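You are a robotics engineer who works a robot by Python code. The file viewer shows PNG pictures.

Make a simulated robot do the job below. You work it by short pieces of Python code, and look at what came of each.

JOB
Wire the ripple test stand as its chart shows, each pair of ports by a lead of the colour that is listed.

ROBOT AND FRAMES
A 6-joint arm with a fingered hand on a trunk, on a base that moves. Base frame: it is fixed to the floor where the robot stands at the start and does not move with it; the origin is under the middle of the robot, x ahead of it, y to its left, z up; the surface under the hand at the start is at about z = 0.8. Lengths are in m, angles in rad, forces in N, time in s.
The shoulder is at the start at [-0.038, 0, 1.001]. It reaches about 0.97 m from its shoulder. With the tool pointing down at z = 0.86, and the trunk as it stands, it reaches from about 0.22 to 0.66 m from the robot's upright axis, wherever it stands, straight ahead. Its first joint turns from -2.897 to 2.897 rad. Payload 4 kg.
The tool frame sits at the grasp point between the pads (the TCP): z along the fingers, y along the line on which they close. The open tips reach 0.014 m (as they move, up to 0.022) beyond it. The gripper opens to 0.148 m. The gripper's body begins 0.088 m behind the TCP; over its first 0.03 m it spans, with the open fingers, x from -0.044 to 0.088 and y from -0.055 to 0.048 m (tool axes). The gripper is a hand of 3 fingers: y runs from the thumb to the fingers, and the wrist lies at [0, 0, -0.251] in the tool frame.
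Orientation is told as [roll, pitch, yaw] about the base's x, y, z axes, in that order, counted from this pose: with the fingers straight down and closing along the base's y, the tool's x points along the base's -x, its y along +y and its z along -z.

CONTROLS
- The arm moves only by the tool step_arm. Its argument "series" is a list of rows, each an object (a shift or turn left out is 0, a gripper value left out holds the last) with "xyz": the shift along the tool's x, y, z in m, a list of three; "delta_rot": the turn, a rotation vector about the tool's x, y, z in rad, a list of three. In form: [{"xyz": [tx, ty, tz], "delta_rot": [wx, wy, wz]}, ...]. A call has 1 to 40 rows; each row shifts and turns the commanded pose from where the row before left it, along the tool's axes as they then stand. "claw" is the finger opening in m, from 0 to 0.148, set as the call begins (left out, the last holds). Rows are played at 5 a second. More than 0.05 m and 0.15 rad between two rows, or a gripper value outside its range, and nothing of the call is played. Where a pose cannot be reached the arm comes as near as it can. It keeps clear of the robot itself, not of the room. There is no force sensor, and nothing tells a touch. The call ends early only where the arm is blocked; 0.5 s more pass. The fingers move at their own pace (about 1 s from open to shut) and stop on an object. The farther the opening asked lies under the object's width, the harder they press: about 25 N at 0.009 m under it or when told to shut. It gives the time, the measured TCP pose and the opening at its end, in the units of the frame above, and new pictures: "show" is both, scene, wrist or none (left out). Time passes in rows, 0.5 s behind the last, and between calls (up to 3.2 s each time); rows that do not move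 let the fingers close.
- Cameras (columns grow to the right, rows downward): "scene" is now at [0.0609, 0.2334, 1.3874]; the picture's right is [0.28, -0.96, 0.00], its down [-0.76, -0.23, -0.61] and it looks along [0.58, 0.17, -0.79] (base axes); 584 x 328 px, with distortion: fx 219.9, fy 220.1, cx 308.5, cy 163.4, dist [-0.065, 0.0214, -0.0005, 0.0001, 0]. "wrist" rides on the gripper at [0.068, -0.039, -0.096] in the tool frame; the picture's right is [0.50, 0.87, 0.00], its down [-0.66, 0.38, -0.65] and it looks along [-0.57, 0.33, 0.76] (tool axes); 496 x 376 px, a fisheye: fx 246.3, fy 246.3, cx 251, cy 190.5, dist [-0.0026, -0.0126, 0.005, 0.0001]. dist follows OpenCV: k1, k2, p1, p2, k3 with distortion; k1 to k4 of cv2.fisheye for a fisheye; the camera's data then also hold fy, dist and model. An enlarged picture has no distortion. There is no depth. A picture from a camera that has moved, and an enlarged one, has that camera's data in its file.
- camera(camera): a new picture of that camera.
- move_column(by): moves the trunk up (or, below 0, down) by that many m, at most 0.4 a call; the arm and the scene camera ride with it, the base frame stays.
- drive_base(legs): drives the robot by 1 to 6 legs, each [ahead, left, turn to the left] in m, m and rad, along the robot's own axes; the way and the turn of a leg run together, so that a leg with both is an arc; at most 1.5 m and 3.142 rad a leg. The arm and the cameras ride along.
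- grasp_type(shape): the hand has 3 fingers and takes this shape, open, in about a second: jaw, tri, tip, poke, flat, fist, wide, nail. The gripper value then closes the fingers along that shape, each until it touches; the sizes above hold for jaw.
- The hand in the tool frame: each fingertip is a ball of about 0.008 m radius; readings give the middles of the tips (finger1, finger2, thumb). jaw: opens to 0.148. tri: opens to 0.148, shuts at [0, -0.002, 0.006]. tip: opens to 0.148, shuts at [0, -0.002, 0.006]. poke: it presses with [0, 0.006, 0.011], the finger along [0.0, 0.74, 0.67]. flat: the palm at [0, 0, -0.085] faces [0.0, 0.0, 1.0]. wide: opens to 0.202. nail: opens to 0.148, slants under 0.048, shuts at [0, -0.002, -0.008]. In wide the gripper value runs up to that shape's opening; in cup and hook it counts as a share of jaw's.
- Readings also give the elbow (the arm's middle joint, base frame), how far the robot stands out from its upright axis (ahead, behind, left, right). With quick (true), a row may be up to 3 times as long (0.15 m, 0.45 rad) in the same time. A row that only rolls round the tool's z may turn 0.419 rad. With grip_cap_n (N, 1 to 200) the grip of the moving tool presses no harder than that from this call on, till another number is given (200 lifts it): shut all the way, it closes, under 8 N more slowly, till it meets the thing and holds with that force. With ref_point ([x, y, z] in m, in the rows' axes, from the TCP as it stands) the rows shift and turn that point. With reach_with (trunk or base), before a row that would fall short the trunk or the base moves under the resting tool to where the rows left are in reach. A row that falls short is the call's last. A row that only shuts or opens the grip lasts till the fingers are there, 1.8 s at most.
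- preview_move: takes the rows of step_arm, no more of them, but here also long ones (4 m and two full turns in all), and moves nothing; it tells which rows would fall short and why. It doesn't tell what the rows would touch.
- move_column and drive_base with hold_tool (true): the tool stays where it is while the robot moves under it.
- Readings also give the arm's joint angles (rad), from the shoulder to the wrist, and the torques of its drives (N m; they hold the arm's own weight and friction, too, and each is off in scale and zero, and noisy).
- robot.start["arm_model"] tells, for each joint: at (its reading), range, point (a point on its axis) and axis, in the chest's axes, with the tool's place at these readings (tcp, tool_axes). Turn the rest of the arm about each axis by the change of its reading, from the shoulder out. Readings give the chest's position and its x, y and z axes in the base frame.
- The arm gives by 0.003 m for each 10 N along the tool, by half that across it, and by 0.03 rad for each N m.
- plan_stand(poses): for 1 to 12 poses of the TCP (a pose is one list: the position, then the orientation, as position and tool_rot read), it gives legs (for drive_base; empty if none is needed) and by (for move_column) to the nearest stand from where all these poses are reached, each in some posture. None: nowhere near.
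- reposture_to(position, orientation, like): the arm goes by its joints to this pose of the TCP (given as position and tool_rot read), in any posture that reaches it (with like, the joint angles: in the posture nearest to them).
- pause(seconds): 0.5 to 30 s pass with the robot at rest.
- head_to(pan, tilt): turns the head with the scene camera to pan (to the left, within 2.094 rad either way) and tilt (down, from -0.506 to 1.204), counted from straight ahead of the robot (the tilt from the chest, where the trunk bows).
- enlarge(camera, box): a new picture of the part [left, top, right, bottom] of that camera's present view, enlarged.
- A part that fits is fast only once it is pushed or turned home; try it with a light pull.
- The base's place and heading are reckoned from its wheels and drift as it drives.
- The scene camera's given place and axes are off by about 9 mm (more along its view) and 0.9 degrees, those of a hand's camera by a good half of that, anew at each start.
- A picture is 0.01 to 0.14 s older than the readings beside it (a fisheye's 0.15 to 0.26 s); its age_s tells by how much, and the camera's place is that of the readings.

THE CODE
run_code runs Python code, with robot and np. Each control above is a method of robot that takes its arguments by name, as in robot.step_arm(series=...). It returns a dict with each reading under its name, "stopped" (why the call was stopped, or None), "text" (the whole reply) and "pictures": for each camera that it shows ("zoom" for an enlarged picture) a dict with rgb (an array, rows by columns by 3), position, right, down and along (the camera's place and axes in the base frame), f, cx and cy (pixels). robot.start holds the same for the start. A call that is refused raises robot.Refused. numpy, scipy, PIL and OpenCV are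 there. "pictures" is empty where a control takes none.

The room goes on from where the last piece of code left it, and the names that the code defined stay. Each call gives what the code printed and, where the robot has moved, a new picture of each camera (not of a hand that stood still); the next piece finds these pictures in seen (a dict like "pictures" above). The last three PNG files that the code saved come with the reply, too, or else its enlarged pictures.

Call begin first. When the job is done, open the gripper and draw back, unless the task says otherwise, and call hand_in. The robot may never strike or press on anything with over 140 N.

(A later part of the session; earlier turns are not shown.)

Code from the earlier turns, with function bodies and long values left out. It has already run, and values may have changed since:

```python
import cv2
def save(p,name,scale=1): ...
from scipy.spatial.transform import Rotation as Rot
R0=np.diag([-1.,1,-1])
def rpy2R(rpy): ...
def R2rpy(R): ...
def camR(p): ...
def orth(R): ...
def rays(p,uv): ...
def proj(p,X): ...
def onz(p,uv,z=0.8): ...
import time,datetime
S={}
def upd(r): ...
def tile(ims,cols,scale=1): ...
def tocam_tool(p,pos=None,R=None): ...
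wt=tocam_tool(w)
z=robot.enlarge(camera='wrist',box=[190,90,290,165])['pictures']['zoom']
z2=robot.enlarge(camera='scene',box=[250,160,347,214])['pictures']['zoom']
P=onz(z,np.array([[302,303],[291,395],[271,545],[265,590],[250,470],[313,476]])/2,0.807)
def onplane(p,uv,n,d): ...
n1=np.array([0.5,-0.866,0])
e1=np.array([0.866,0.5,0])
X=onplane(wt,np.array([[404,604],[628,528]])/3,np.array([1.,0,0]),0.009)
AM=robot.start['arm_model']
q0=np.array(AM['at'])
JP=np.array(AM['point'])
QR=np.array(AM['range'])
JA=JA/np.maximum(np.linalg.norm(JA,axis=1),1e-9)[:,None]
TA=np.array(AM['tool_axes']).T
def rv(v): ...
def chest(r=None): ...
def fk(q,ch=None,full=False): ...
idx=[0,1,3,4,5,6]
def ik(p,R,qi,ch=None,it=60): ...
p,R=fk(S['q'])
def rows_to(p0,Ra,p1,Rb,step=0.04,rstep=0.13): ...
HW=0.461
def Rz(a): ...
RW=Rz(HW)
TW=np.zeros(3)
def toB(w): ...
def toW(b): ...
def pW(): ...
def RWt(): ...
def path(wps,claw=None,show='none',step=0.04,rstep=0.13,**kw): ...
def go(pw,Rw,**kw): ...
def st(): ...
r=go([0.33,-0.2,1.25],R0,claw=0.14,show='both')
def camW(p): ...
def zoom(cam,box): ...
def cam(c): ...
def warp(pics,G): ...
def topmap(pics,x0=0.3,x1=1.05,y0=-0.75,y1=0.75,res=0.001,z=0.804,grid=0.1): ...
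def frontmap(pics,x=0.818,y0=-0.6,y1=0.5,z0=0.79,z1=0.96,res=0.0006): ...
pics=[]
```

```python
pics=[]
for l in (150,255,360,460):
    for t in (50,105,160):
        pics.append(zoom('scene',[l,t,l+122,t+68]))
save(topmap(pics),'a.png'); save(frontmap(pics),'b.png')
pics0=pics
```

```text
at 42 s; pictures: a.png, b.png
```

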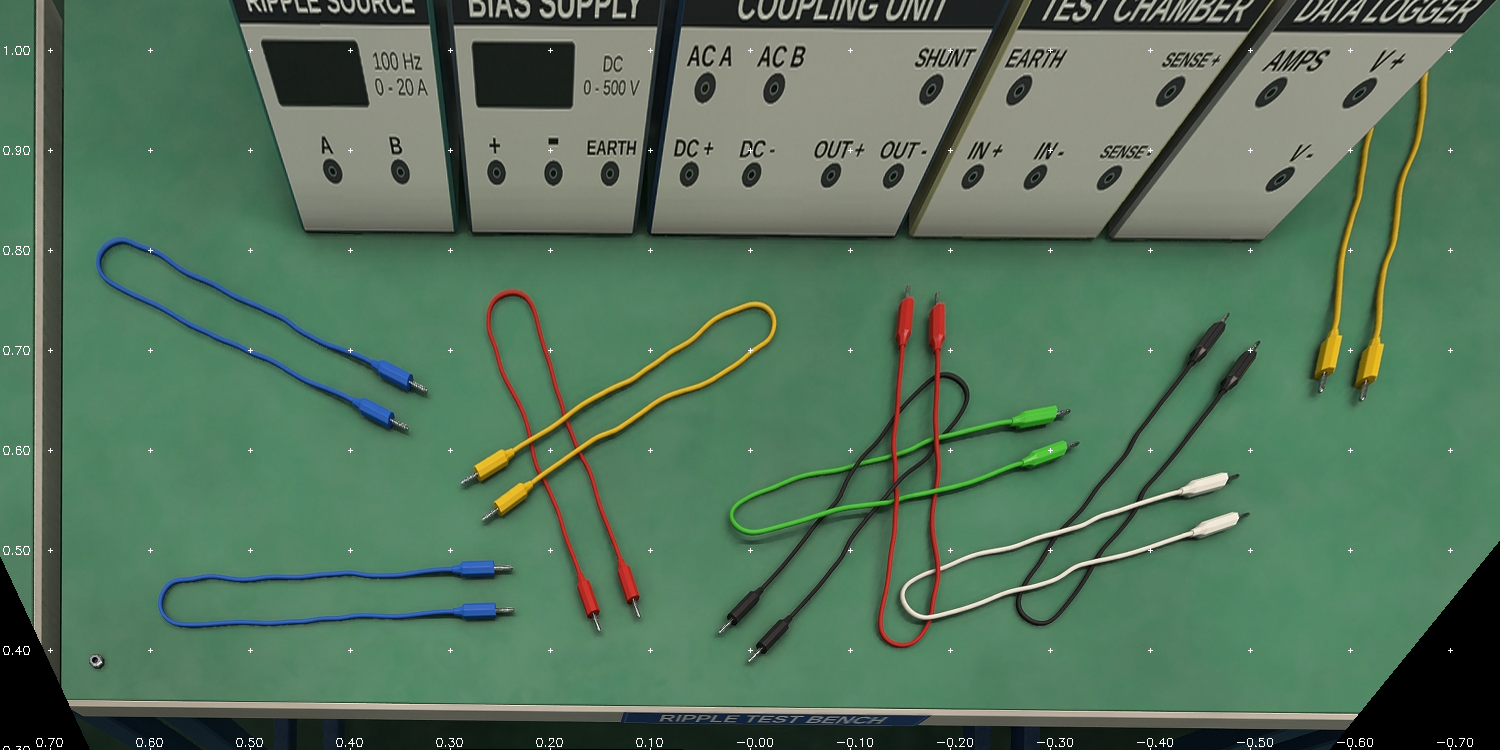

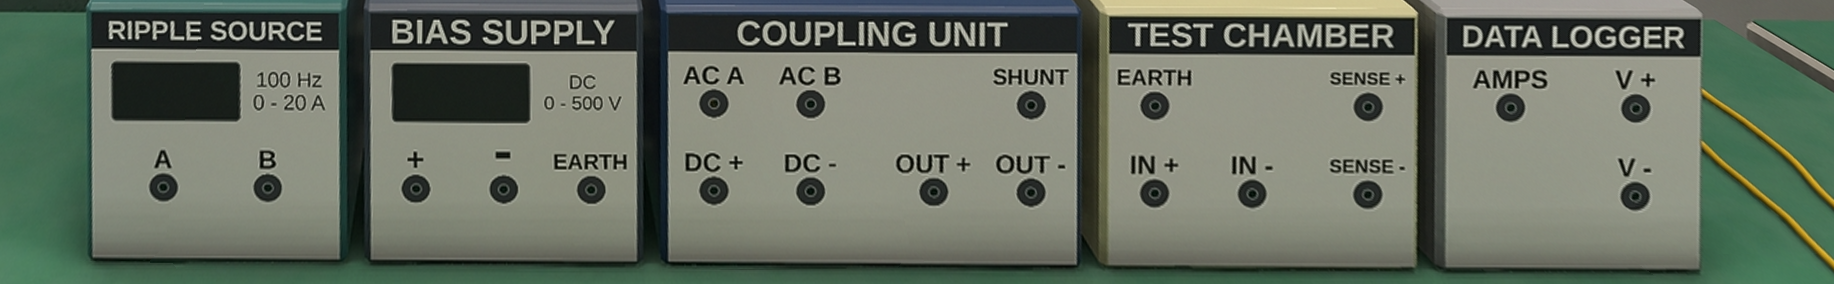

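```python
CH={}
def chW():
    cp,cR=chest(); return toW(cp),RW.T@cR
CH[0]=chW()
for by,k in ((0.15,0.15),(-0.225,-0.075),(-0.07,-0.145)):
    r=upd(robot.move_column(by=by)); CH[k]=chW(); print(k,CH[k][0],CH[k][1][:,0],r['trunk travel left (down, up)'],r['stands out'],pW())
r=upd(robot.move_column(by=0.145)); print(chW()[0],r['trunk travel left (down, up)'],pW())
def Rgrip(t,yaw=0.,top='thumb',pitch=0.,roll=0.):
    z=np.array([np.sin(t),0,-np.cos(t)]);ef=np.array([np.cos(t),0,np.sin(t)])
    y=-ef;x=np.cross(y,z);R=np.stack([x,y,z],1)
    if top=='f1': R=R@Rz(-2*np.pi/3)
    return Rz(yaw)@rv([0,pitch,0])@rv([roll,0,0])@R
def ikW(p,R,ch,seeds=None):
    out=[]
    for s in (seeds or [[0,0.3,0,1.5,0,0.8,0],[0,0.3,0,1.5,0,-0.8,0],[0,0.3,0,1.5,1.5,0.8,-1.5],[0,0.3,0,1.5,-1.5,0.8,1.5]]):
        q,e=ik(np.array(p,float),R,s,ch)
        q=(q+np.pi)%(2*np.pi)-np.pi
        if e<1e-3 and not any(np.abs(q-o).max()<0.01 for o in out): out.append(q)
    return out
for k in CH:
    for y in (-0.3,-0.15,0,0.15,0.3):
        print(k,y,[np.round(q,2) for q in ikW([0.785,y,0.85],Rgrip(np.radians(50)),CH[k])][:2])
```

```text
0.15 [-0.0455  0.0001  1.1569] [ 0.9953 -0.0015 -0.0972] [-0.3, 0.017] [0.411, 0.26, 0.334, 0.287] [ 0.3299 -0.1997  1.3976]
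-0.075 [-0.0565  0.0008  0.9304] [ 0.9742 -0.0014 -0.2257] [-0.075, 0.242] [0.413, 0.317, 0.334, 0.287] [ 0.3311 -0.1996  1.1756]
-0.145 [-0.0413 -0.0004  0.8616] [ 0.9701 -0.0014 -0.2429] [-0.005, 0.312] [0.413, 0.308, 0.334, 0.287] [ 0.3316 -0.2004  1.1047]
[-0.0673  0.0008  1.0053] [-0.15, 0.167] [ 0.3315 -0.2003  1.2493]
0 -0.3 [array([0.45, 1.02, 0.  , 0.74, 0.88, 0.52, 2.11])]
0 -0.15 [array([0.24, 0.82, 0.  , 1.13, 1.02, 0.25, 2.02]), array([ 0.24,  0.82,  0.  ,  1.13, -2.12, -0.25, -1.12])]
0 0 [array([-0.  ,  0.76,  0.  ,  1.24, -0.  ,  0.07, -3.14]), array([-0.  ,  0.76,  0.  ,  1.24,  3.14, -0.07,  0.  ])]
0 0.15 [array([-0.24,  0.82,  0.  ,  1.13, -1.02,  0.25, -2.02]), array([-0.24,  0.82,  0.  ,  1.13,  2.12, -0.25,  1.12])]
0 0.3 [array([-0.45,  1.02,  0.  ,  0.74, -0.88,  0.52, -2.11]), array([-0.45,  1.02,  0.  ,  0.74,  2.27, -0.52,  1.03])]
0.15 -0.3 [array([0.45, 1.31, 0.  , 0.79, 1.28, 0.39, 1.62])]
0.15 -0.15 [array([0.24, 1.14, 0.  , 1.17, 2.13, 0.23, 0.86]), array([ 0.24,  1.14,  0.  ,  1.17, -1.01, -0.23, -2.28])]
0.15 0 [array([-0.  ,  1.1 ,  0.  ,  1.27,  3.14,  0.19,  0.  ]), array([-0.  ,  1.1 ,  0.  ,  1.27, -0.  , -0.19,  3.14])]
0.15 0.15 [array([-0.24,  1.14,  0.  ,  1.17, -2.13,  0.23, -0.86]), array([-0.24,  1.14,  0.  ,  1.17,  1.01, -0.23,  2.28])]
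0.15 0.3 [array([-0.45,  1.31,  0.  ,  0.8 ,  1.86, -0.38,  1.52]), array([-0.45,  1.31,  0.  ,  0.8 , -1.28,  0.38, -1.62])]
-0.075 -0.3 [array([0.47, 0.87, 0.  , 0.78, 0.8 , 0.6 , 2.2 ]), array([ 0.47,  0.87,  0.  ,  0.78, -2.34, -0.6 , -0.94])]
-0.075 -0.15 [array([0.25, 0.66, 0.  , 1.16, 0.77, 0.32, 2.28]), array([ 0.25,  0.66,  0.  ,  1.16, -2.37, -0.32, -0.86])]
-0.075 0 [array([-0.  ,  0.6 ,  0.  ,  1.26,  0.01,  0.18,  3.14]), array([-0.  ,  0.6 ,  0.  ,  1.26, -3.14, -0.18, -0.01])]
-0.075 0.15 [array([-0.25,  0.66,  0.  ,  1.16, -0.77,  0.32, -2.28]), array([-0.25,  0.66,  0.  ,  1.16,  2.37, -0.32,  0.86])]
-0.075 0.3 [array([-0.47,  0.86,  0.  ,  0.79, -0.81,  0.6 , -2.2 ]), array([-0.47,  0.86,  0.  ,  0.79,  2.33, -0.6 ,  0.94])]
-0.145 -0.3 [array([0.5 , 0.74, 0.  , 0.8 , 0.75, 0.68, 2.28]), array([ 0.5 ,  0.74,  0.  ,  0.8 , -2.39, -0.68, -0.86])]
-0.145 -0.15 [array([0.26, 0.53, 0.  , 1.17, 0.63, 0.41, 2.44]), array([ 0.26,  0.53,  0.  ,  1.17, -2.51, -0.41, -0.7 ])]
-0.145 0 [array([-0.  ,  0.46,  0.  ,  1.27, -0.  ,  0.29, -3.14]), array([-0.  ,  0.46,  0.  ,  1.27,  3.14, -0.29,  0.  ])]
-0.145 0.15 [array([-0.27,  0.53,  0.  ,  1.17, -0.63,  0.42, -2.43]), array([-0.27,  0.53,  0.  ,  1.17,  2.51, -0.42,  0.71])]
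-0.145 0.3 [array([-0.5 ,  0.74,  0.  ,  0.79, -0.75,  0.69, -2.28]), array([-0.5 ,  0.74,  0.  ,  0.79,  2.39, -0.69,  0.86])]
at 51 s; pictures: scene, wrist
```

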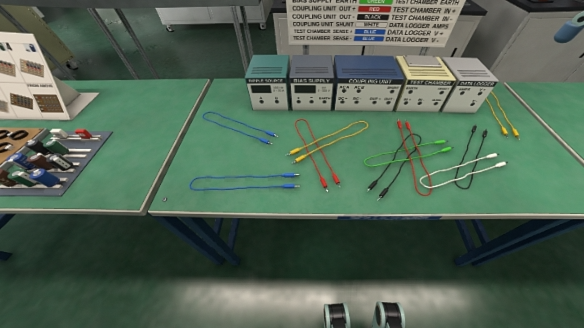

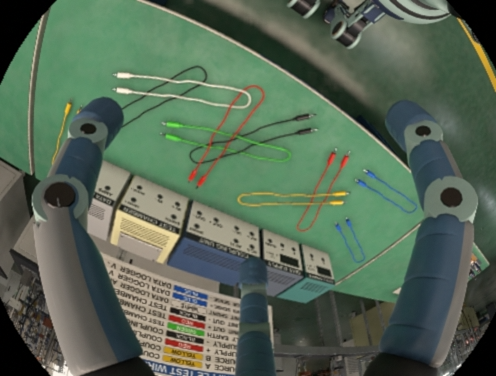

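```python
D=np.radians
def RG(t=50,yaw=0,pitch=0,roll=0): return Rgrip(D(t),D(yaw),'f1',D(pitch),D(roll))
def sim(wps,q=None,p=None,R=None,verbose=False):
    ch=chW(); q=S['q'].copy() if q is None else q.copy(); p=pW() if p is None else p; R=RWt() if R is None else R
    Q=[q];worst=0
    for (p1,R1) in wps:
        p1=np.array(p1,float);w=Rot.from_matrix(R.T@R1).as_rotvec()
        n=int(max(1,np.ceil(np.linalg.norm(p1-p)/0.02),np.ceil(np.linalg.norm(w)/0.07)))
        for k in range(1,n+1):
            q,e=ik(p+(p1-p)*k/n,R@rv(w*k/n),q,ch,25); Q.append(q); worst=max(worst,e)
        p,R=p1,R1
    Q=np.array(Q); m=np.minimum(Q-QR[:,0],QR[:,1]-Q)[:,idx].min(0)
    jump=np.abs(np.diff(Q,axis=0)).max()
    ok=worst<1e-3 and m.min()>0.04 and jump<0.6
    if verbose or not ok: print('sim ok',ok,'res',round(worst,4),'margins',m,'jump',round(jump,2),'qend',Q[-1])
    return ok,Q
def safe(wps,**kw):
    ok,Q=sim(wps)
    if not ok: raise RuntimeError('path not ok')
    return path([(np.array(a,float),b) for a,b in wps],**kw)
r=upd(robot.move_column(by=-0.12)); print(r['stands out'],chW()[0]);st()
r=safe([([0.5,-0.15,1.05],RG(20)),([0.72,-0.15,0.92],RG(50))],claw=0.025,show='both');st()
print(r['text'])
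```

```text
[0.412, 0.312, 0.334, 0.287] [-0.0459 -0.0001  0.882 ]
W [ 0.3303 -0.1992  1.1304] q [ 0.745 -0.08   0.     1.152  0.175  1.883 -2.248] o 0.1398 err [0.0023 0.0037]
W [ 0.721  -0.1494  0.9174] q [0.3   0.326 0.    1.384 0.686 0.431 0.267] o 0.0247 err [0.0028 0.01  ]
clock: 59.3
position: [0.7122, 0.1869, 0.9174]
tool_rot: [0.53, 0.717, -1.954]
opening: 0.0247
shape: jaw
fingertips: [[0.0167, 0.0097, 0.0058], [-0.0169, 0.0096, 0.0066], [-0.0004, -0.0221, 0.006]]
joint angles: [0.3, 0.326, 0.0, 1.384, 0.686, 0.431, 0.267]
joint torques: [0.99, -18.36, -0.08, -7.41, 0.19, -0.98, 0.07]
elbow: [0.2069, 0.0523, 1.1722]
joints allow a turn about the tool's z of: [2.793, -3.142]
trunk travel left (down, up): [-0.03, 0.287]
robot x, y, heading: [0.0019, -0.005, 0.461]
stands out: [0.75, 0.312, 0.335, 0.26]
chest position: [-0.0411, -0.0204, 0.882]
chest axes: [[0.8698, 0.4304, -0.2413], [-0.4435, 0.8963, -0.0001], [0.2162, 0.1071, 0.9705]]
head pan, tilt: [0.002, 0.899]
at 59 s; pictures: scene, wrist
```

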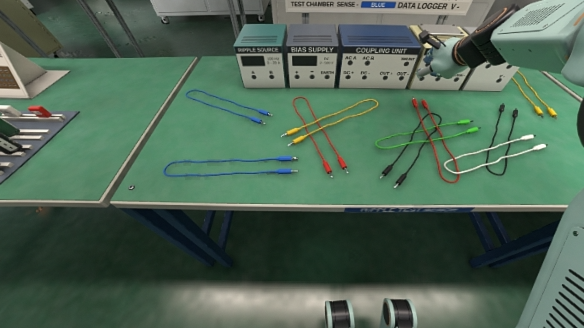

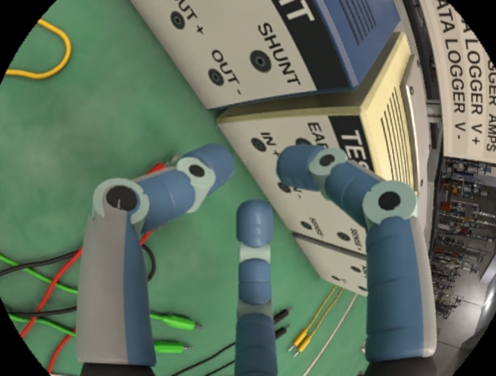

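```python
SK={}
for n,(c,rw) in dict(A=(163,187),B=(267,188),BP=(415,188),BM=(503,189),BE=(591,189),ACA=(713,103),ACB=(810,104),DCP=(713,190),DCM=(810,191),OP=(933,191),OM=(1031,192),SH=(1031,105),TE=(1154,106),IP=(1154,193),IM=(1252,194),SP=(1368,107),SM=(1368,194),AMP=(1510,107),VP=(1635,108),VM=(1635,196)).items():
    SK[n]=np.array([0.818,0.5-c*0.0006,0.96-rw*0.0006])
def zat(c,full,X,half=None):
    h,w=full['rgb'].shape[:2]
    u,v=proj(full,X)[0]
    if half is None: half=42 if c=='wrist' else 49
    hv=half if c=='wrist' else half*328/584
    u=np.clip(u,half,w-half);v=np.clip(v,hv,h-hv)
    return zoom(c,[u-half,v-hv,u+half,v+hv])
w=cam('wrist')
za=zat('wrist',w,SK['SH']);zb=zat('wrist',w,SK['OM'])
print({k:v for k,v in za.items() if k!='rgb'})
save(tile([za,zb],2),'a.png',1.6)
```

```text
{'position': array([ 0.6724, -0.0827,  1.011 ]), 'right': array([ 0.5633, -0.4975,  0.6597]), 'down': array([-0.7425, -0.6552,  0.1398]), 'along': array([ 0.3627, -0.5685, -0.7384]), 'f': 926.1, 'cx': 80.9, 'cy': 880.7, 'age_s': 0.238}
at 59 s; pictures: a.png
```

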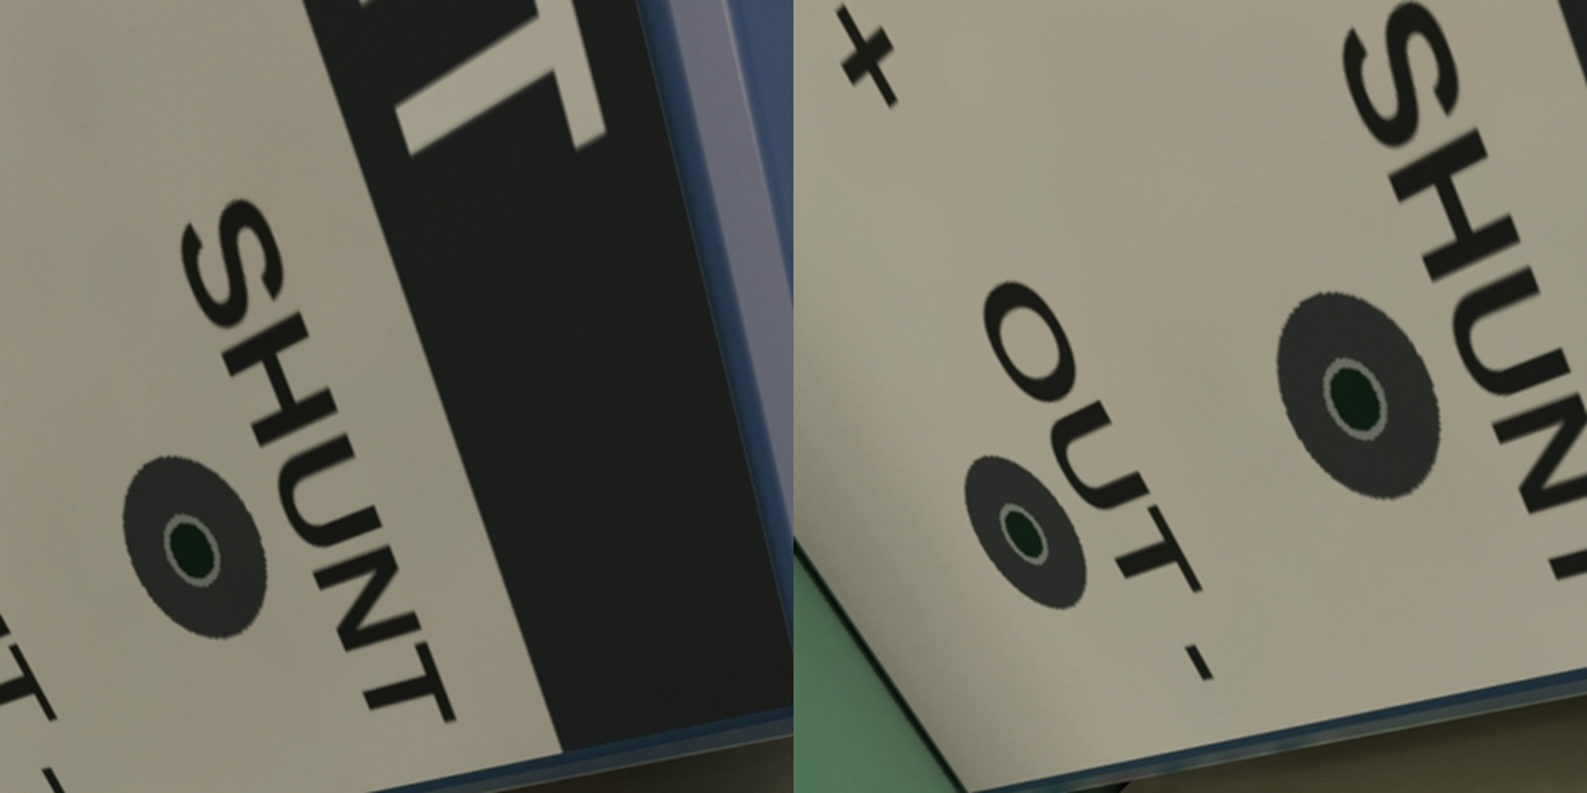

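```python
from scipy.optimize import least_squares
from scipy import ndimage as ndi
def panel_patch(p,X,half=0.03,res=0.0002):
    n=int(round(half/res));a=np.arange(-n,n+1)*res
    G=np.stack(np.broadcast_arrays(X[0],X[1]-a[None,:],X[2]-a[:,None]),-1)
    return warp([p],G),n,res
RS=0.0085
def det_socket(p,X,half=0.03,minfrac=0.6,search=0.02):
    im,n,res=panel_patch(p,X,half)
    g=im.astype(np.float32).mean(2); valid=im.sum(2)>0
    rr=RS/res; m=int(rr*1.25)+1; yy,xx=np.mgrid[-m:m+1,-m:m+1]; d=np.hypot(xx,yy)
    inn=((d<rr*0.9)&(d>rr*0.45)).astype(np.float32); out=((d>rr*1.08)&(d<rr*1.25)).astype(np.float32)
    lg=np.log(np.where(valid,g,70)+10)
    sc=cv2.filter2D(lg,-1,out/out.sum()-inn/inn.sum(),borderType=cv2.BORDER_REPLICATE)
    Y,Xx=np.mgrid[-n:n+1,-n:n+1]; sc[np.hypot(Y,Xx)*res>search]=-9
    cy,cx=np.unravel_index(sc.argmax(),sc.shape); c=np.array([cx,cy],float); rad=rr
    gs=ndi.gaussian_filter(g,0.8)
    for it in range(2):
        pts=[];rs=np.arange(rad*0.78,rad*1.22,0.25)
        for a in np.arange(0,2*np.pi,2*np.pi/72):
            u=np.array([np.cos(a),np.sin(a)]);P=c+rs[:,None]*u
            v=ndi.map_coordinates(gs,[P[:,1],P[:,0]],order=1)
            dv=np.gradient(v);k=dv.argmax()
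            if k<8 or k>len(v)-9: continue
            lo,hi=v[max(k-14,0)],v[min(k+14,len(v)-1)]
            if hi<1.8*lo or lo<8 or hi<60: continue
            k0,k1=max(k-14,0),min(k+15,len(v)); wv=np.maximum(dv[k0:k1],0)**2
            pts.append(c+u*(rs[k0:k1]@wv/wv.sum()))
        if len(pts)<72*minfrac: return None
        pts=np.array(pts)
        f=least_squares(lambda x:np.linalg.norm(pts-x[:2],axis=1)-x[2],[*c,rad],loss='cauchy',f_scale=0.5)
        c,rad=f.x[:2],f.x[2]
    good=np.abs(f.fun)<1.5
    if good.sum()<72*minfrac or abs(rad/rr-1)>0.15: return None
    Xs=np.array([X[0],X[1]-(c[0]-n)*res,X[2]-(c[1]-n)*res])
    dW=Xs-p['position']; dist=np.linalg.norm(dW)
    return dict(X=Xs,d=orth(camR(p)).T@dW/dist,rad=rad*res,dist=dist,n=int(good.sum()),rms=f.fun[good].std()*res,sc=float(sc.max()))
print(det_socket(za,SK['SH']));print(det_socket(zb,SK['OM']));print(det_socket(zb,SK['SH']))
def obs_sockets(c,names=None,maxd=None,maxn=8):
    full=cam(c);h,w=full['rgb'].shape[:2];out={}
    L=sorted(names or SK,key=lambda n:np.linalg.norm(SK[n]-full['position']))
    tried=0
    for n in L:
        X=SK[n];d=X-full['position'];dist=np.linalg.norm(d)
        if d[0]/dist<0.3 or d@full['along']/dist<0.55 or (maxd and dist>maxd): continue
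        u,v=proj(full,X)[0]
        if not(15<u<w-15 and 15<v<h-15): continue
        half=max(42,246*0.022/dist) if c=='wrist' else None
        try: z=zat(c,full,X,half)
        except robot.Refused as e: continue
        o=det_socket(z,X);tried+=1
        if o is not None: out[n]=o
        if tried>=maxn: break
    return dict(cam=c,pos=full['position'],R=orth(camR(full)),p=pW(),Rt=RWt(),q=S['q'].copy(),obs=out)
t0=time.time();o=obs_sockets('wrist');print(time.time()-t0)
for n,v in o['obs'].items(): print(n,v['X'],round(v['rad'],5),v['n'],round(v['rms'],5),round(v['sc'],2))
```

```text
None
None
None
8.097220182418823
at 59 s; pictures: 086_zoom.png, 087_zoom.png, 088_zoom.png
```

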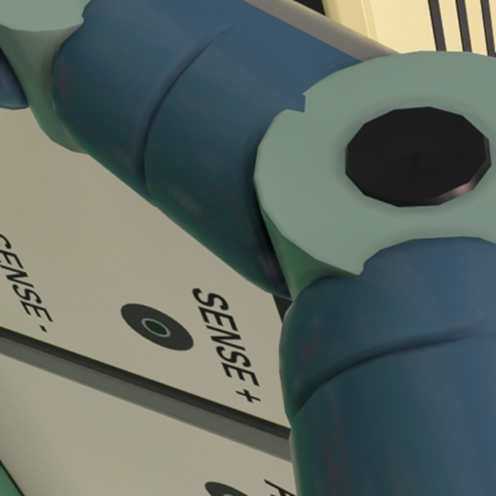

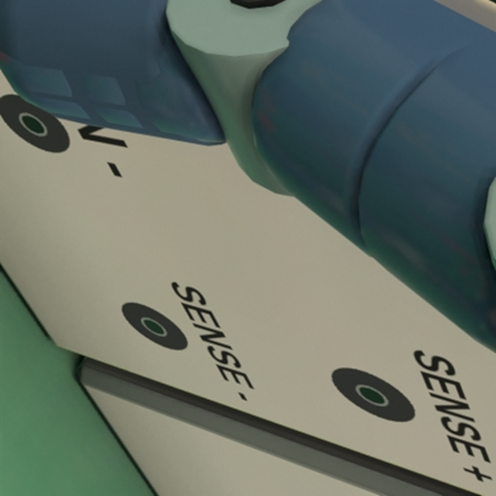

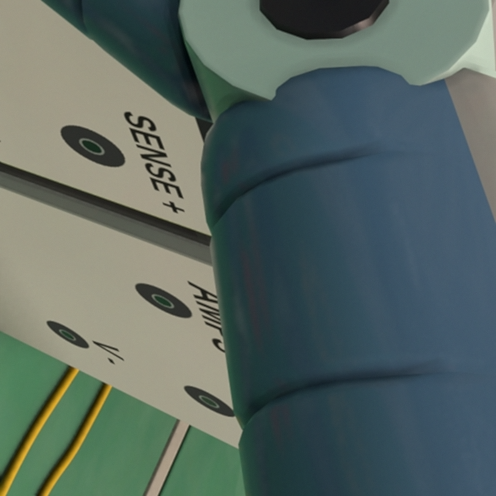

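```python
save(tile([panel_patch(za,SK['SH'],0.04)[0],panel_patch(zb,SK['OM'],0.04)[0],panel_patch(zb,SK['SH'],0.04)[0],panel_patch(w,SK['SH'],0.04)[0]],4),'a.png')
```

```text
at 59 s; pictures: a.png
```

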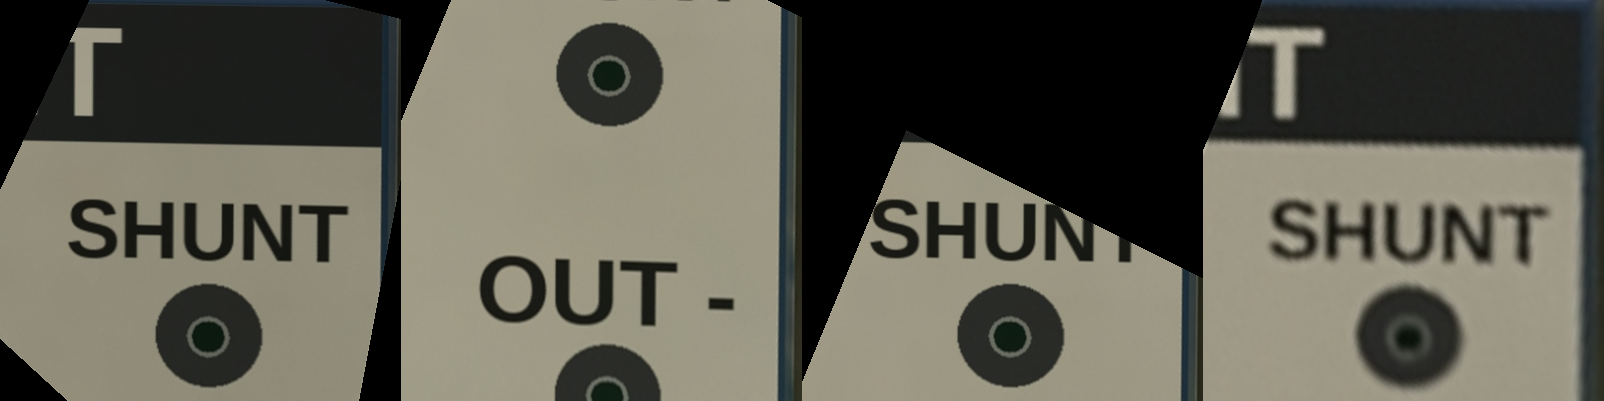

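```python
def tri(cs,ds):
    A=np.zeros((3,3));b=np.zeros(3)
    for c,d in zip(cs,ds):
        d=d/np.linalg.norm(d);M=np.eye(3)-np.outer(d,d);A+=M;b+=M@c
    X=np.linalg.solve(A,b)
    return X,[np.linalg.norm(np.cross(X-c,d/np.linalg.norm(d))) for c,d in zip(cs,ds)]
c0=pics0[0]['position']
for n,uv in (('SH',(260,61)),('OM',(217,77)),('OP',(178,20)),('IP',(259,144)),('SP',(343,236)),('SM',(306,225))):
    print(n,tri([c0,w['position']],[SK[n]-c0,rays(w,uv)[0]]))
print(c0,w['position'])
```

```text
SH (array([ 0.7649, -0.1011,  0.927 ]), [np.float64(0.0059721993299897405), np.float64(0.005972199329989398)])
OM (array([ 0.7736, -0.1041,  0.8741]), [np.float64(0.004659385197913561), np.float64(0.004659385197913694)])
OP (array([ 0.786 , -0.0535,  0.8624]), [np.float64(0.006380532183568425), np.float64(0.006380532183568367)])
IP (array([ 0.7609, -0.1612,  0.8853]), [np.float64(0.0006647999624487418), np.float64(0.0006647999624488759)])
SP (array([ 0.7781, -0.293 ,  0.9132]), [np.float64(0.007647389903535932), np.float64(0.007647389903535876)])
SM (array([ 0.7745, -0.2882,  0.8684]), [np.float64(0.006473468093555599), np.float64(0.0064734680935556455)])
[0.0655 0.2101 1.3888] [ 0.6724 -0.0827  1.011 ]
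at 59 s; pictures: none, as the robot has not moved
```

```python
V=[w]
for p,R in (([0.62,-0.15,0.93],RG(50)),([0.64,-0.27,0.93],RG(50,15)),([0.64,-0.05,1.0],RG(35,-20))):
    r=safe([(p,R)],claw=0.1); robot.pause(seconds=0.5); V.append(cam('wrist'));st()
save(tile(V,2),'a.png',1.8)
```

```text
W [ 0.6192 -0.1496  0.9291] q [ 0.374  0.066  0.     1.777  1.047  0.389 -0.136] o 0.0971 err [0.0013 0.0082]
W [ 0.6396 -0.2703  0.9304] q [ 0.668  0.367  0.     1.344  1.087  0.908 -0.394] o 0.0972 err [0.0007 0.0053]
W [ 0.6391 -0.0501  1.0013] q [-0.005  0.131  0.     1.314 -0.269  0.883  1.515] o 0.0972 err [0.0016 0.01  ]
at 65 s; pictures: scene, wrist, a.png
```

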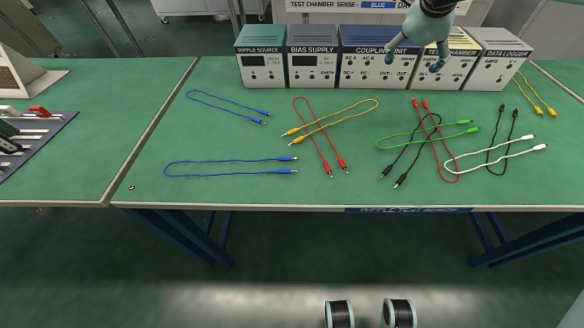

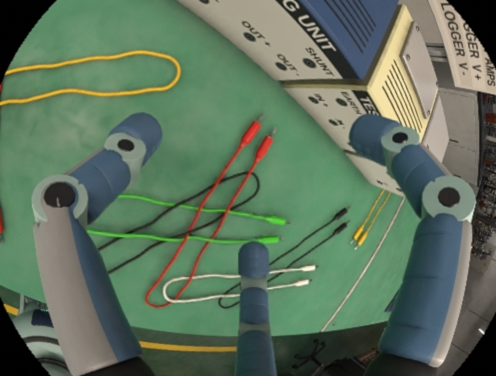

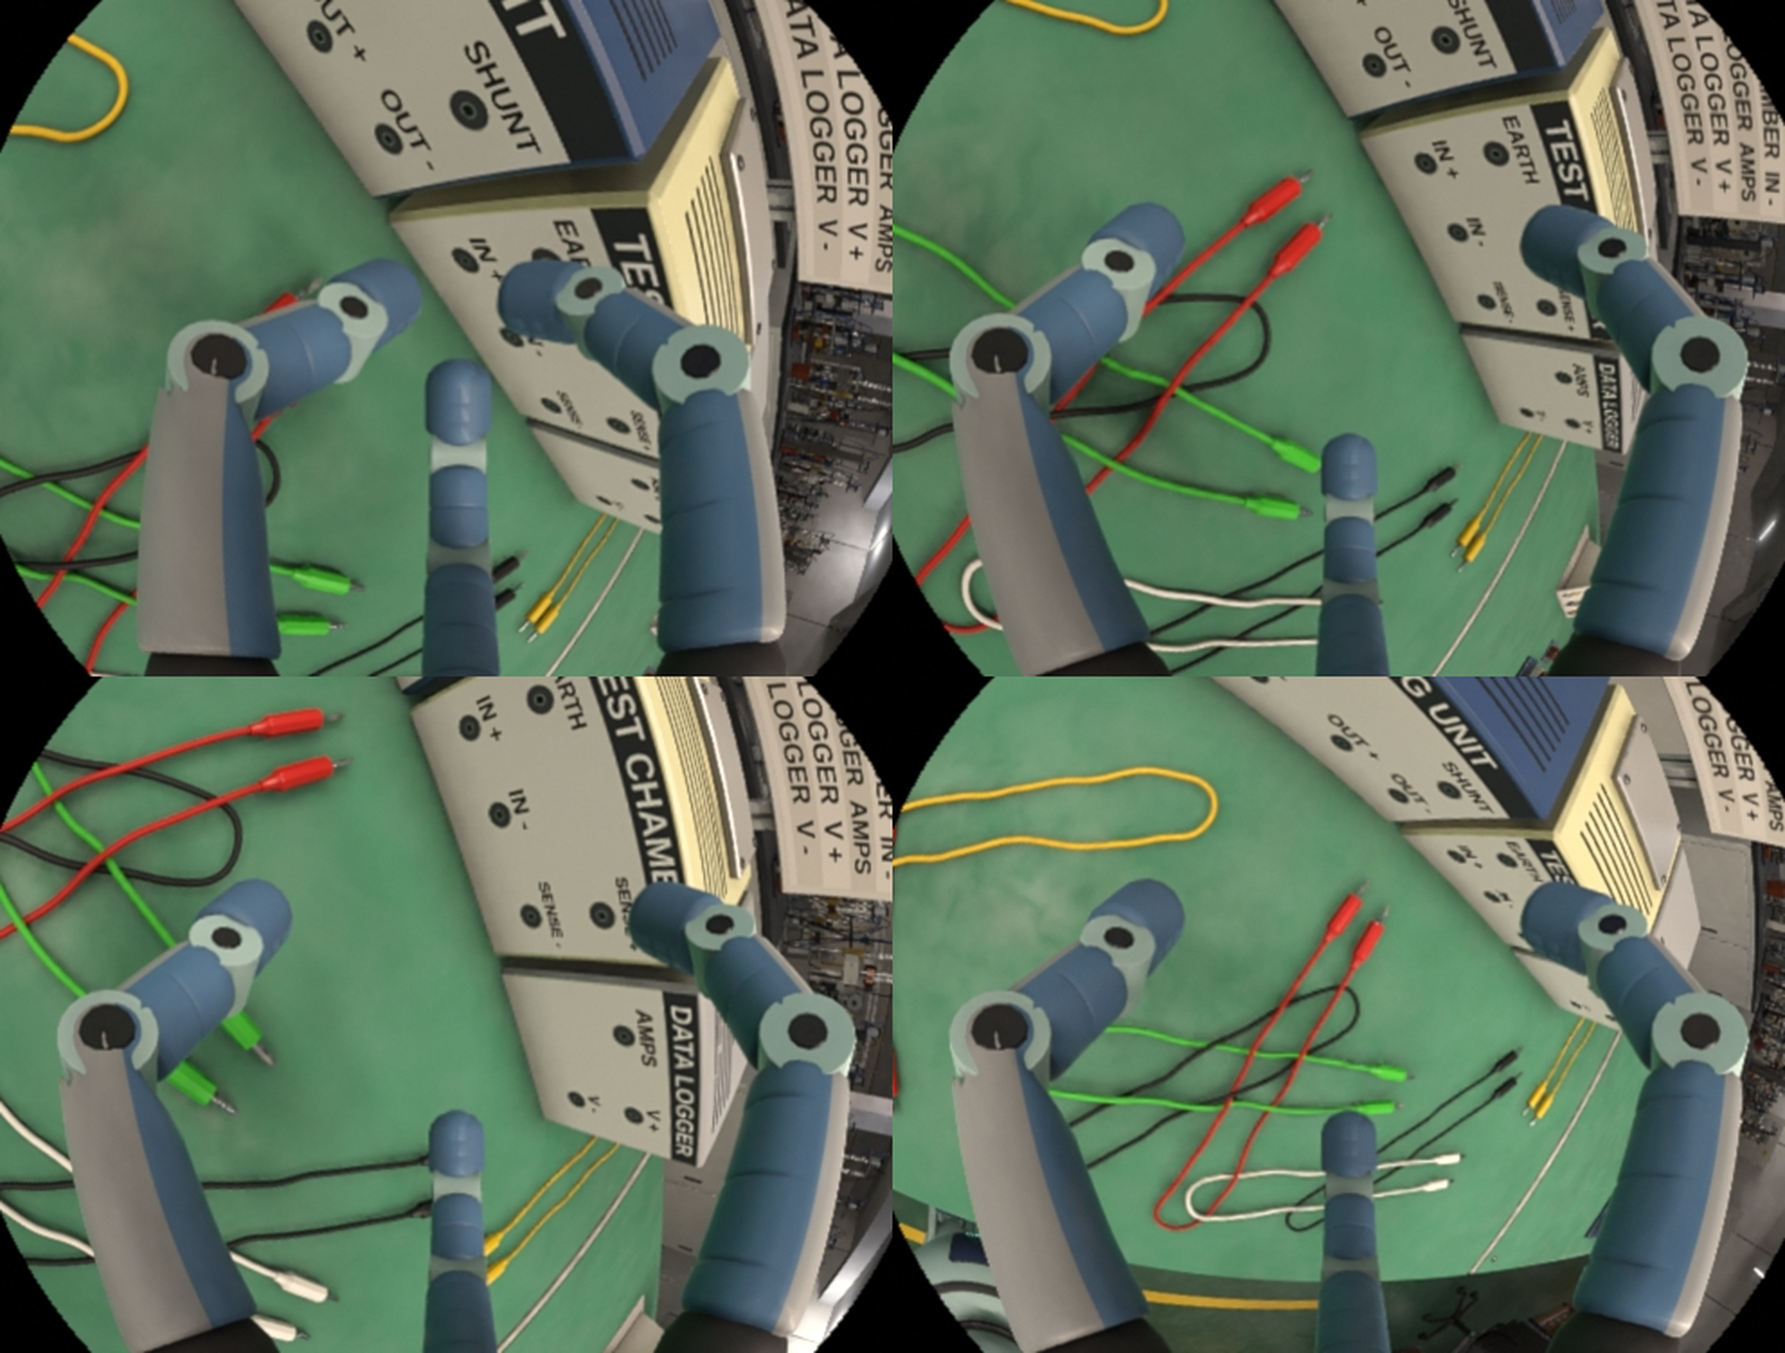

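```python
def px(k,u,v): return ((u+0.5)/1.8-0.5-496*(k%2),(v+0.5)/1.8-0.5-376*(k//2))
M=dict(SH={0:(468,110),1:(1445,40),3:(1449,790)},OM={0:(388,139),1:(1374,65),3:(1398,796)},IP={0:(465,260),1:(1425,162),2:(469,728),3:(1457,856)},SM={0:(551,405),1:(1486,302),2:(531,916)},VM={0:(603,501),1:(1526,412),2:(576,1099)},pin={1:(1310,174),2:(341,716),3:(1367,882)})
for n,m in M.items():
    X,e=tri([V[k]['position'] for k in m],[rays(V[k],px(k,*m[k]))[0] for k in m]);print(n,X,np.round(e,4),SK.get(n))
```

```text
SH [ 0.7836 -0.1118  0.9002] [0.0021 0.0011 0.001 ] [ 0.818  -0.1186  0.897 ]
OM [ 0.7848 -0.1118  0.8481] [0.0024 0.001  0.0015] [ 0.818  -0.1186  0.8448]
IP [ 0.782  -0.1816  0.8492] [0.0027 0.0014 0.0012 0.0009] [ 0.818  -0.1924  0.8442]
SM [ 0.7807 -0.3048  0.8472] [0.0024 0.0026 0.0015] [ 0.818  -0.3208  0.8436]
VM [ 0.7765 -0.4571  0.8463] [0.0019 0.0017 0.0012] [ 0.818  -0.481   0.8424]
pin [ 0.7288 -0.1482  0.8097] [0.0017 0.0009 0.0011] None
at 65 s; pictures: none, as the robot has not moved
```

```python
SK0={k:v.copy() for k,v in SK.items()}
for n in SK: SK[n]=np.array([0.785+0.015*SK0[n][1],SK0[n][1]*0.953+0.001,0.900 if SK0[n][2]>0.87 else 0.848])
RS=0.008
t0=time.time();o=obs_sockets('wrist',maxn=6);print(time.time()-t0)
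for n,v in o['obs'].items(): print(n,v['X'],round(v['rad'],5),v['n'],round(v['rms'],5),round(v['sc'],2))
CAL=[o]
save(V[0],'a.png')
```

```text
6.498880624771118
SH [ 0.7832 -0.1136  0.8994] 0.00824 72 0.00014 1.11
OP [ 0.7841 -0.0567  0.8496] 0.00816 72 0.00015 1.1
TE [ 0.7821 -0.1858  0.898 ] 0.0083 69 0.00016 1.08
OM [ 0.7832 -0.1131  0.8484] 0.0082 72 0.00016 1.09
IP [ 0.7821 -0.1852  0.8469] 0.00826 67 0.00017 1.06
IM [ 0.7812 -0.2423  0.8457] 0.00822 64 0.00014 1.05
at 65 s; pictures: a.png
```

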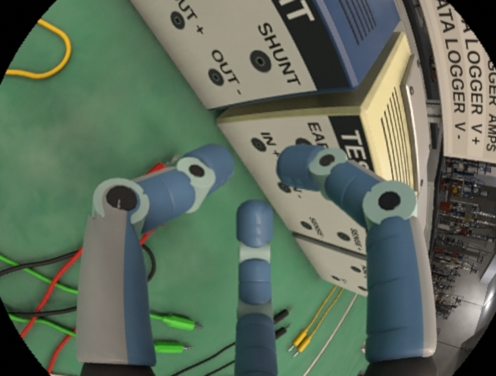

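```python
def settle(t=0.5): return upd(robot.pause(seconds=t))
def calpose(p,R,via=None):
    wps=([via] if via else [])+[(p,R)]
    ok,Q=sim(wps)
    if not ok: print('skip',p);return
    path([(np.array(a,float),b) for a,b in wps],claw=0.07);settle()
    o=obs_sockets('wrist',maxn=7);CAL.append(o);print(np.round(pW(),3),S['q'],list(o['obs']))
calpose([0.68,-0.2,0.93],RG(45,0))
calpose([0.66,-0.32,0.92],RG(50,0))
calpose([0.62,-0.40,0.93],RG(50,-20))
calpose([0.66,-0.3,0.96],RG(45,-10)@Rz(0.9))
calpose([0.68,-0.15,0.95],RG(40,0)@Rz(1.2))
calpose([0.66,-0.1,0.93],RG(35,20)@Rz(-0.7))
calpose([0.68,-0.02,0.92],RG(40,0))
save(V[0],'a.png')
```

```text
[ 0.683 -0.2    0.928] [0.419 0.3   0.    1.368 0.682 0.604 0.229] ['TE', 'IP', 'IM', 'SP', 'SM', 'AMP', 'VP']
[ 0.659 -0.319  0.921] [ 0.649  0.393  0.     1.326  1.03   0.684 -0.19 ] ['SP', 'SM', 'VP', 'VM']
[ 0.622 -0.4    0.928] [0.709 0.361 0.    1.37  0.864 0.501 0.15 ] ['VP', 'VM']
[ 0.658 -0.302  0.96 ] [0.565 0.325 0.    1.255 0.59  0.67  1.279] ['SP', 'AMP', 'TE', 'SM', 'IM', 'VP', 'SH']
[ 0.679 -0.148  0.949] [0.316 0.262 0.    1.311 0.408 0.693 1.738] ['TE', 'SH', 'SP', 'IP', 'OM', 'IM', 'ACB']
[ 0.662 -0.1    0.929] [ 0.309  0.281  0.     1.3    0.55   0.881 -0.543] ['SH', 'ACB', 'OP', 'ACA', 'TE', 'OM', 'DCM']
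[ 0.679 -0.019  0.921] [0.044 0.204 0.    1.475 0.08  0.517 0.955] ['ACB', 'DCM', 'OP', 'TE', 'IP']
at 81 s; pictures: scene, wrist, a.png
```

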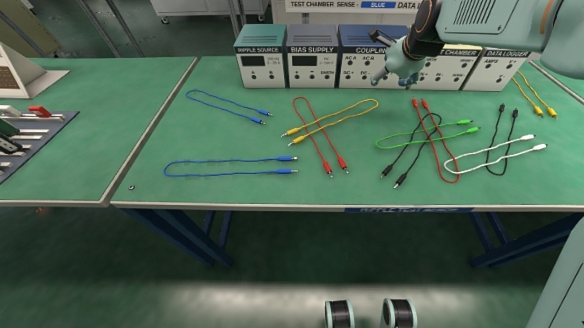

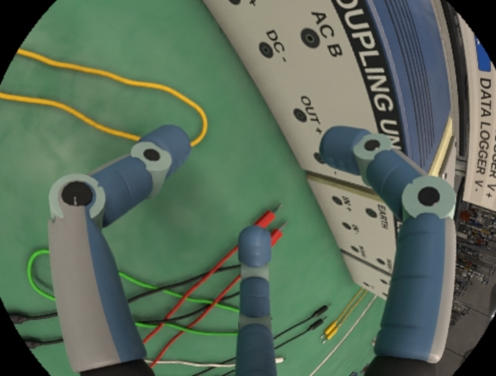

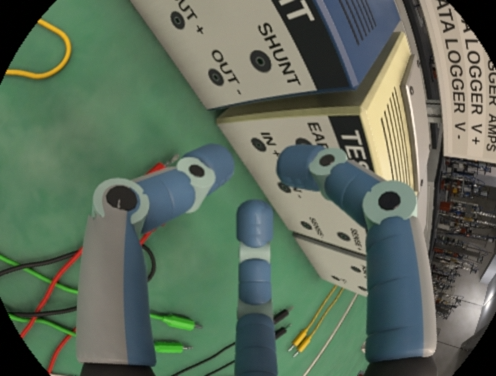

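```python
calpose([0.68,0.05,0.93],RG(35,25))
calpose([0.68,0.12,0.92],RG(45,0))
calpose([0.68,0.2,0.92],RG(50,0)@Rz(0.8))
calpose([0.68,0.3,0.92],RG(50,10))
calpose([0.65,0.38,0.93],RG(50,20))
calpose([0.62,0.25,0.98],RG(30,30)@Rz(-0.6))
calpose([0.6,0.1,0.95],RG(10,0))
calpose([0.6,0.0,0.95],RG(10,0)@Rz(-1.0))
save(V[0],'a.png')
```

```text
[0.68  0.048 0.931] [0.024 0.288 0.    1.267 0.368 0.822 0.403] ['ACA', 'DCP', 'BE', 'DCM', 'OP', 'SH']
[0.681 0.12  0.921] [-0.265  0.222  0.     1.504 -0.543  0.459  1.682] ['BM', 'BE', 'DCP', 'DCM', 'OP']
[0.681 0.2   0.918] [-0.426  0.272  0.     1.492 -0.923  0.475  2.904] ['BP', 'BM', 'ACA', 'BE', 'B', 'DCP', 'ACB']
[0.678 0.299 0.921] [-0.543  0.36   0.     1.36  -0.827  0.483  1.951] ['B', 'A', 'BP', 'BM', 'BE', 'ACA', 'DCP']
[0.652 0.381 0.93 ] [-0.648  0.393  0.     1.297 -0.731  0.489  1.785] ['A', 'B', 'BP', 'BM', 'BE', 'ACA', 'DCP']
[0.619 0.248 0.98 ] [-0.403  0.265  0.     1.161 -0.014  0.969  0.291] ['B', 'BP', 'BM', 'A', 'BE', 'DCP']
[0.6   0.101 0.95 ] [-0.209  0.33   0.     1.033 -0.089  1.365  1.253] ['ACA', 'ACB', 'DCP', 'DCM', 'OP']
[ 0.599 -0.     0.95 ] [-0.003  0.302  0.     1.07  -0.005  1.354  0.054] ['ACA', 'DCP', 'BE', 'SH', 'OP']
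at 99 s; pictures: scene, wrist, a.png
```

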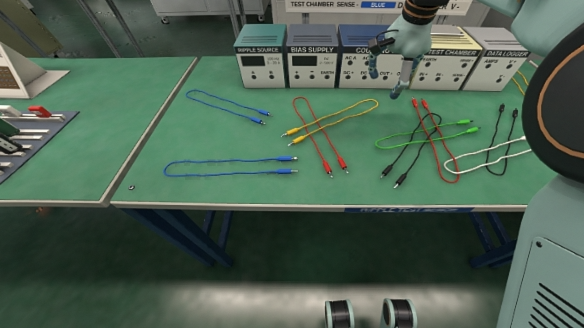

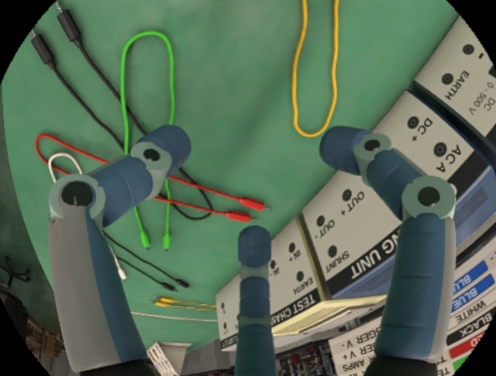

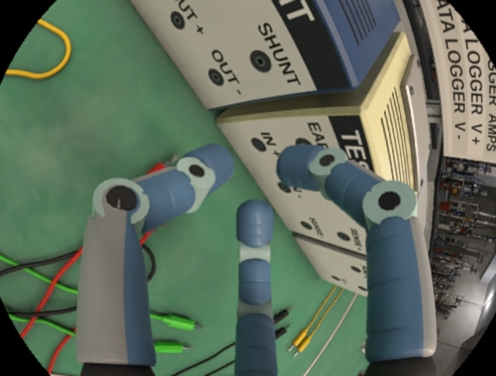

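```python
for o in CAL[:6]: print(o['Rt'].T@(o['pos']-o['p']),Rot.from_matrix(o['Rt'].T@o['R']).as_rotvec())
CT=np.array([o['Rt'].T@(o['pos']-o['p']) for o in CAL]);print(CT.mean(0),CT.std(0))
RC=Rot.from_matrix(np.array([o['Rt'].T@o['R'] for o in CAL]));RCm=RC.mean();print((RCm.inv()*RC).as_rotvec().std(0))
names=list(SK)
def BA(views,mode,sp=0.0005,sr=0.002,fit_f=False):
    nv=len(views)
    def pose(o):
        if mode=='pic': return o['pos'],o['R']
        return o['p']+o['Rt']@CT.mean(0),o['Rt']@RCm.as_matrix()
    def res(x):
        he=x[:6];rs=x[6];fs=x[7];X=x[8:68].reshape(20,3);dv=x[68:].reshape(nv,6);out=[]
        Rh=rv(he[3:])
        for o,d in zip(views,dv):
            c,R=pose(o);c=c+R@he[:3]+d[:3];R=rv(d[3:])@R@Rh
            for n,v in o['obs'].items():
                y=R.T@(X[names.index(n)]-c);dist=np.linalg.norm(y)
                dd=v['d']*[1+fs,1+fs,1];dd=dd/np.linalg.norm(dd)
                out+=list((y/dist-dd)/0.0005); out.append((v['rad']/v['dist']*dist-rs)/0.00008)
            out+=list(d[:3]/sp)+list(d[3:]/sr)
        out.append(fs/(0.05 if fit_f else 1e-6))
        return np.array(out)
    x0=np.r_[np.zeros(6),0.008,0,np.array([SK[n] for n in names]).ravel(),np.zeros(6*nv)]
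    f=least_squares(res,x0,loss='soft_l1',x_scale=0.001)
    x=f.x;dv=x[68:].reshape(nv,6)
    print(mode,'cost',f.cost,'he',x[:6],'rs',x[6],'fs',x[7],'dv std',dv.std(0),'rms',np.sqrt((f.fun**2).mean()))
    return x,f
xa,fa=BA(CAL,'pic');xb,fb=BA(CAL,'tcp');xc,fc=BA(CAL,'pic',fit_f=True)
for n,X in zip(names,xa[8:68].reshape(20,3)): print(n,X)
```

```text
[ 0.067  -0.0375 -0.0964] [-0.6427 -0.3714  0.9994]
[ 0.0664 -0.0388 -0.097 ] [-0.6463 -0.373   1.    ]
[ 0.0661 -0.0387 -0.097 ] [-0.6447 -0.3713  1.0008]
[ 0.0675 -0.0367 -0.098 ] [-0.6456 -0.3736  0.9995]
[ 0.0669 -0.0392 -0.0966] [-0.6445 -0.3715  1.0008]
[ 0.0679 -0.0387 -0.0958] [-0.6441 -0.3718  1.0015]
[ 0.0669 -0.0385 -0.0968] [0.0008 0.001  0.0009]
[0.0011 0.0009 0.0012]
pic cost 38.556869558771695 he [-0.0027 -0.005   0.0061 -0.0026  0.005  -0.0028] rs 0.008061365551382392 fs 2.0612654452933224e-11 dv std [0.0003 0.0003 0.0005 0.001  0.0008 0.0007] rms 0.48205756263497573
tcp cost 42.57303232920287 he [-0.0033 -0.0061  0.0062 -0.0017  0.0054 -0.0031] rs 0.008066196894355887 fs 1.9509122836685184e-10 dv std [0.0004 0.0004 0.0004 0.0008 0.0008 0.0015] rms 0.4902069568324566
pic cost 38.55594625768531 he [-0.0027 -0.005   0.0061 -0.0026  0.005  -0.0028] rs 0.008060951218966056 fs 8.958652719059553e-05 dv std [0.0003 0.0003 0.0005 0.001  0.0008 0.0007] rms 0.48205603292293575
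A [0.7932 0.3839 0.8463]
B [0.792  0.3241 0.8463]
BP [0.7902 0.2392 0.8463]
BM [0.7891 0.1891 0.8463]
BE [0.788  0.1392 0.8464]
ACA [0.7866 0.0694 0.8963]
ACB [0.7855 0.0144 0.8963]
DCP [0.7865 0.0694 0.8464]
DCM [0.7855 0.0145 0.8463]
OP [ 0.7841 -0.0555  0.8461]
OM [ 0.783  -0.1106  0.8459]
SH [ 0.7829 -0.1106  0.8961]
TE [ 0.7815 -0.1805  0.896 ]
IP [ 0.7815 -0.1804  0.8459]
IM [ 0.7805 -0.2356  0.8457]
SP [ 0.779  -0.3007  0.8959]
SM [ 0.779  -0.3006  0.8459]
AMP [ 0.7774 -0.3806  0.8959]
VP [ 0.7759 -0.4506  0.896 ]
VM [ 0.776  -0.4507  0.8457]
at 99 s; pictures: none, as the robot has not moved
```

```python
XS=xa[8:68].reshape(20,3);HE={'wrist':xa[:6].copy(),'scene':np.zeros(6)}
ynom=dict(A=0.385,B=0.325,BP=0.24,BM=0.19,BE=0.14,ACA=0.07,ACB=0.015,DCP=0.07,DCM=0.015,OP=-0.055,OM=-0.11,SH=-0.11,TE=-0.18,IP=-0.18,IM=-0.235,SP=-0.3,SM=-0.3,AMP=-0.38,VP=-0.45,VM=-0.45)
XP=0.785
NOM=np.array([[XP,ynom[n],0.896 if XS[i,2]>0.87 else 0.846] for i,n in enumerate(names)])
XB=toB(XS)
f=least_squares(lambda x:(NOM@Rz(x[0]).T+x[1:]-XB).ravel(),[HW,0,0,0]);print(f.x,np.abs(f.fun).max())
HW=f.x[0];RW=Rz(HW);TW=f.x[1:].copy()
SK={n:NOM[i] for i,n in enumerate(names)};RS=0.00806
def camW(p,c):
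    q=dict(p);R=orth(camR(p));he=HE[c]
    pos=p['position']+R@he[:3];R=RW.T@R@rv(he[3:])
    q['position']=toW(pos);q['right'],q['down'],q['along']=R.T
    return q
def zoom(c,box): return camW(robot.enlarge(camera=c,box=[float(b) for b in box])['pictures']['zoom'],c)
def cam(c): return camW(robot.camera(camera=c)['pictures'][c],c)
safe([([0.45,-0.3,1.1],RG(10,-30))],claw=0.07)
s=cam('scene');sz=zat('scene',s,SK['DCM'])
save(frontmap([sz],x=XP,y0=-0.2,y1=0.25,z0=0.75,z1=1.0),'a.png')
```

```text
[ 0.4404 -0.0066  0.0141  0.0001] 0.0004173454863908299
at 101 s; pictures: scene, wrist, a.png
```

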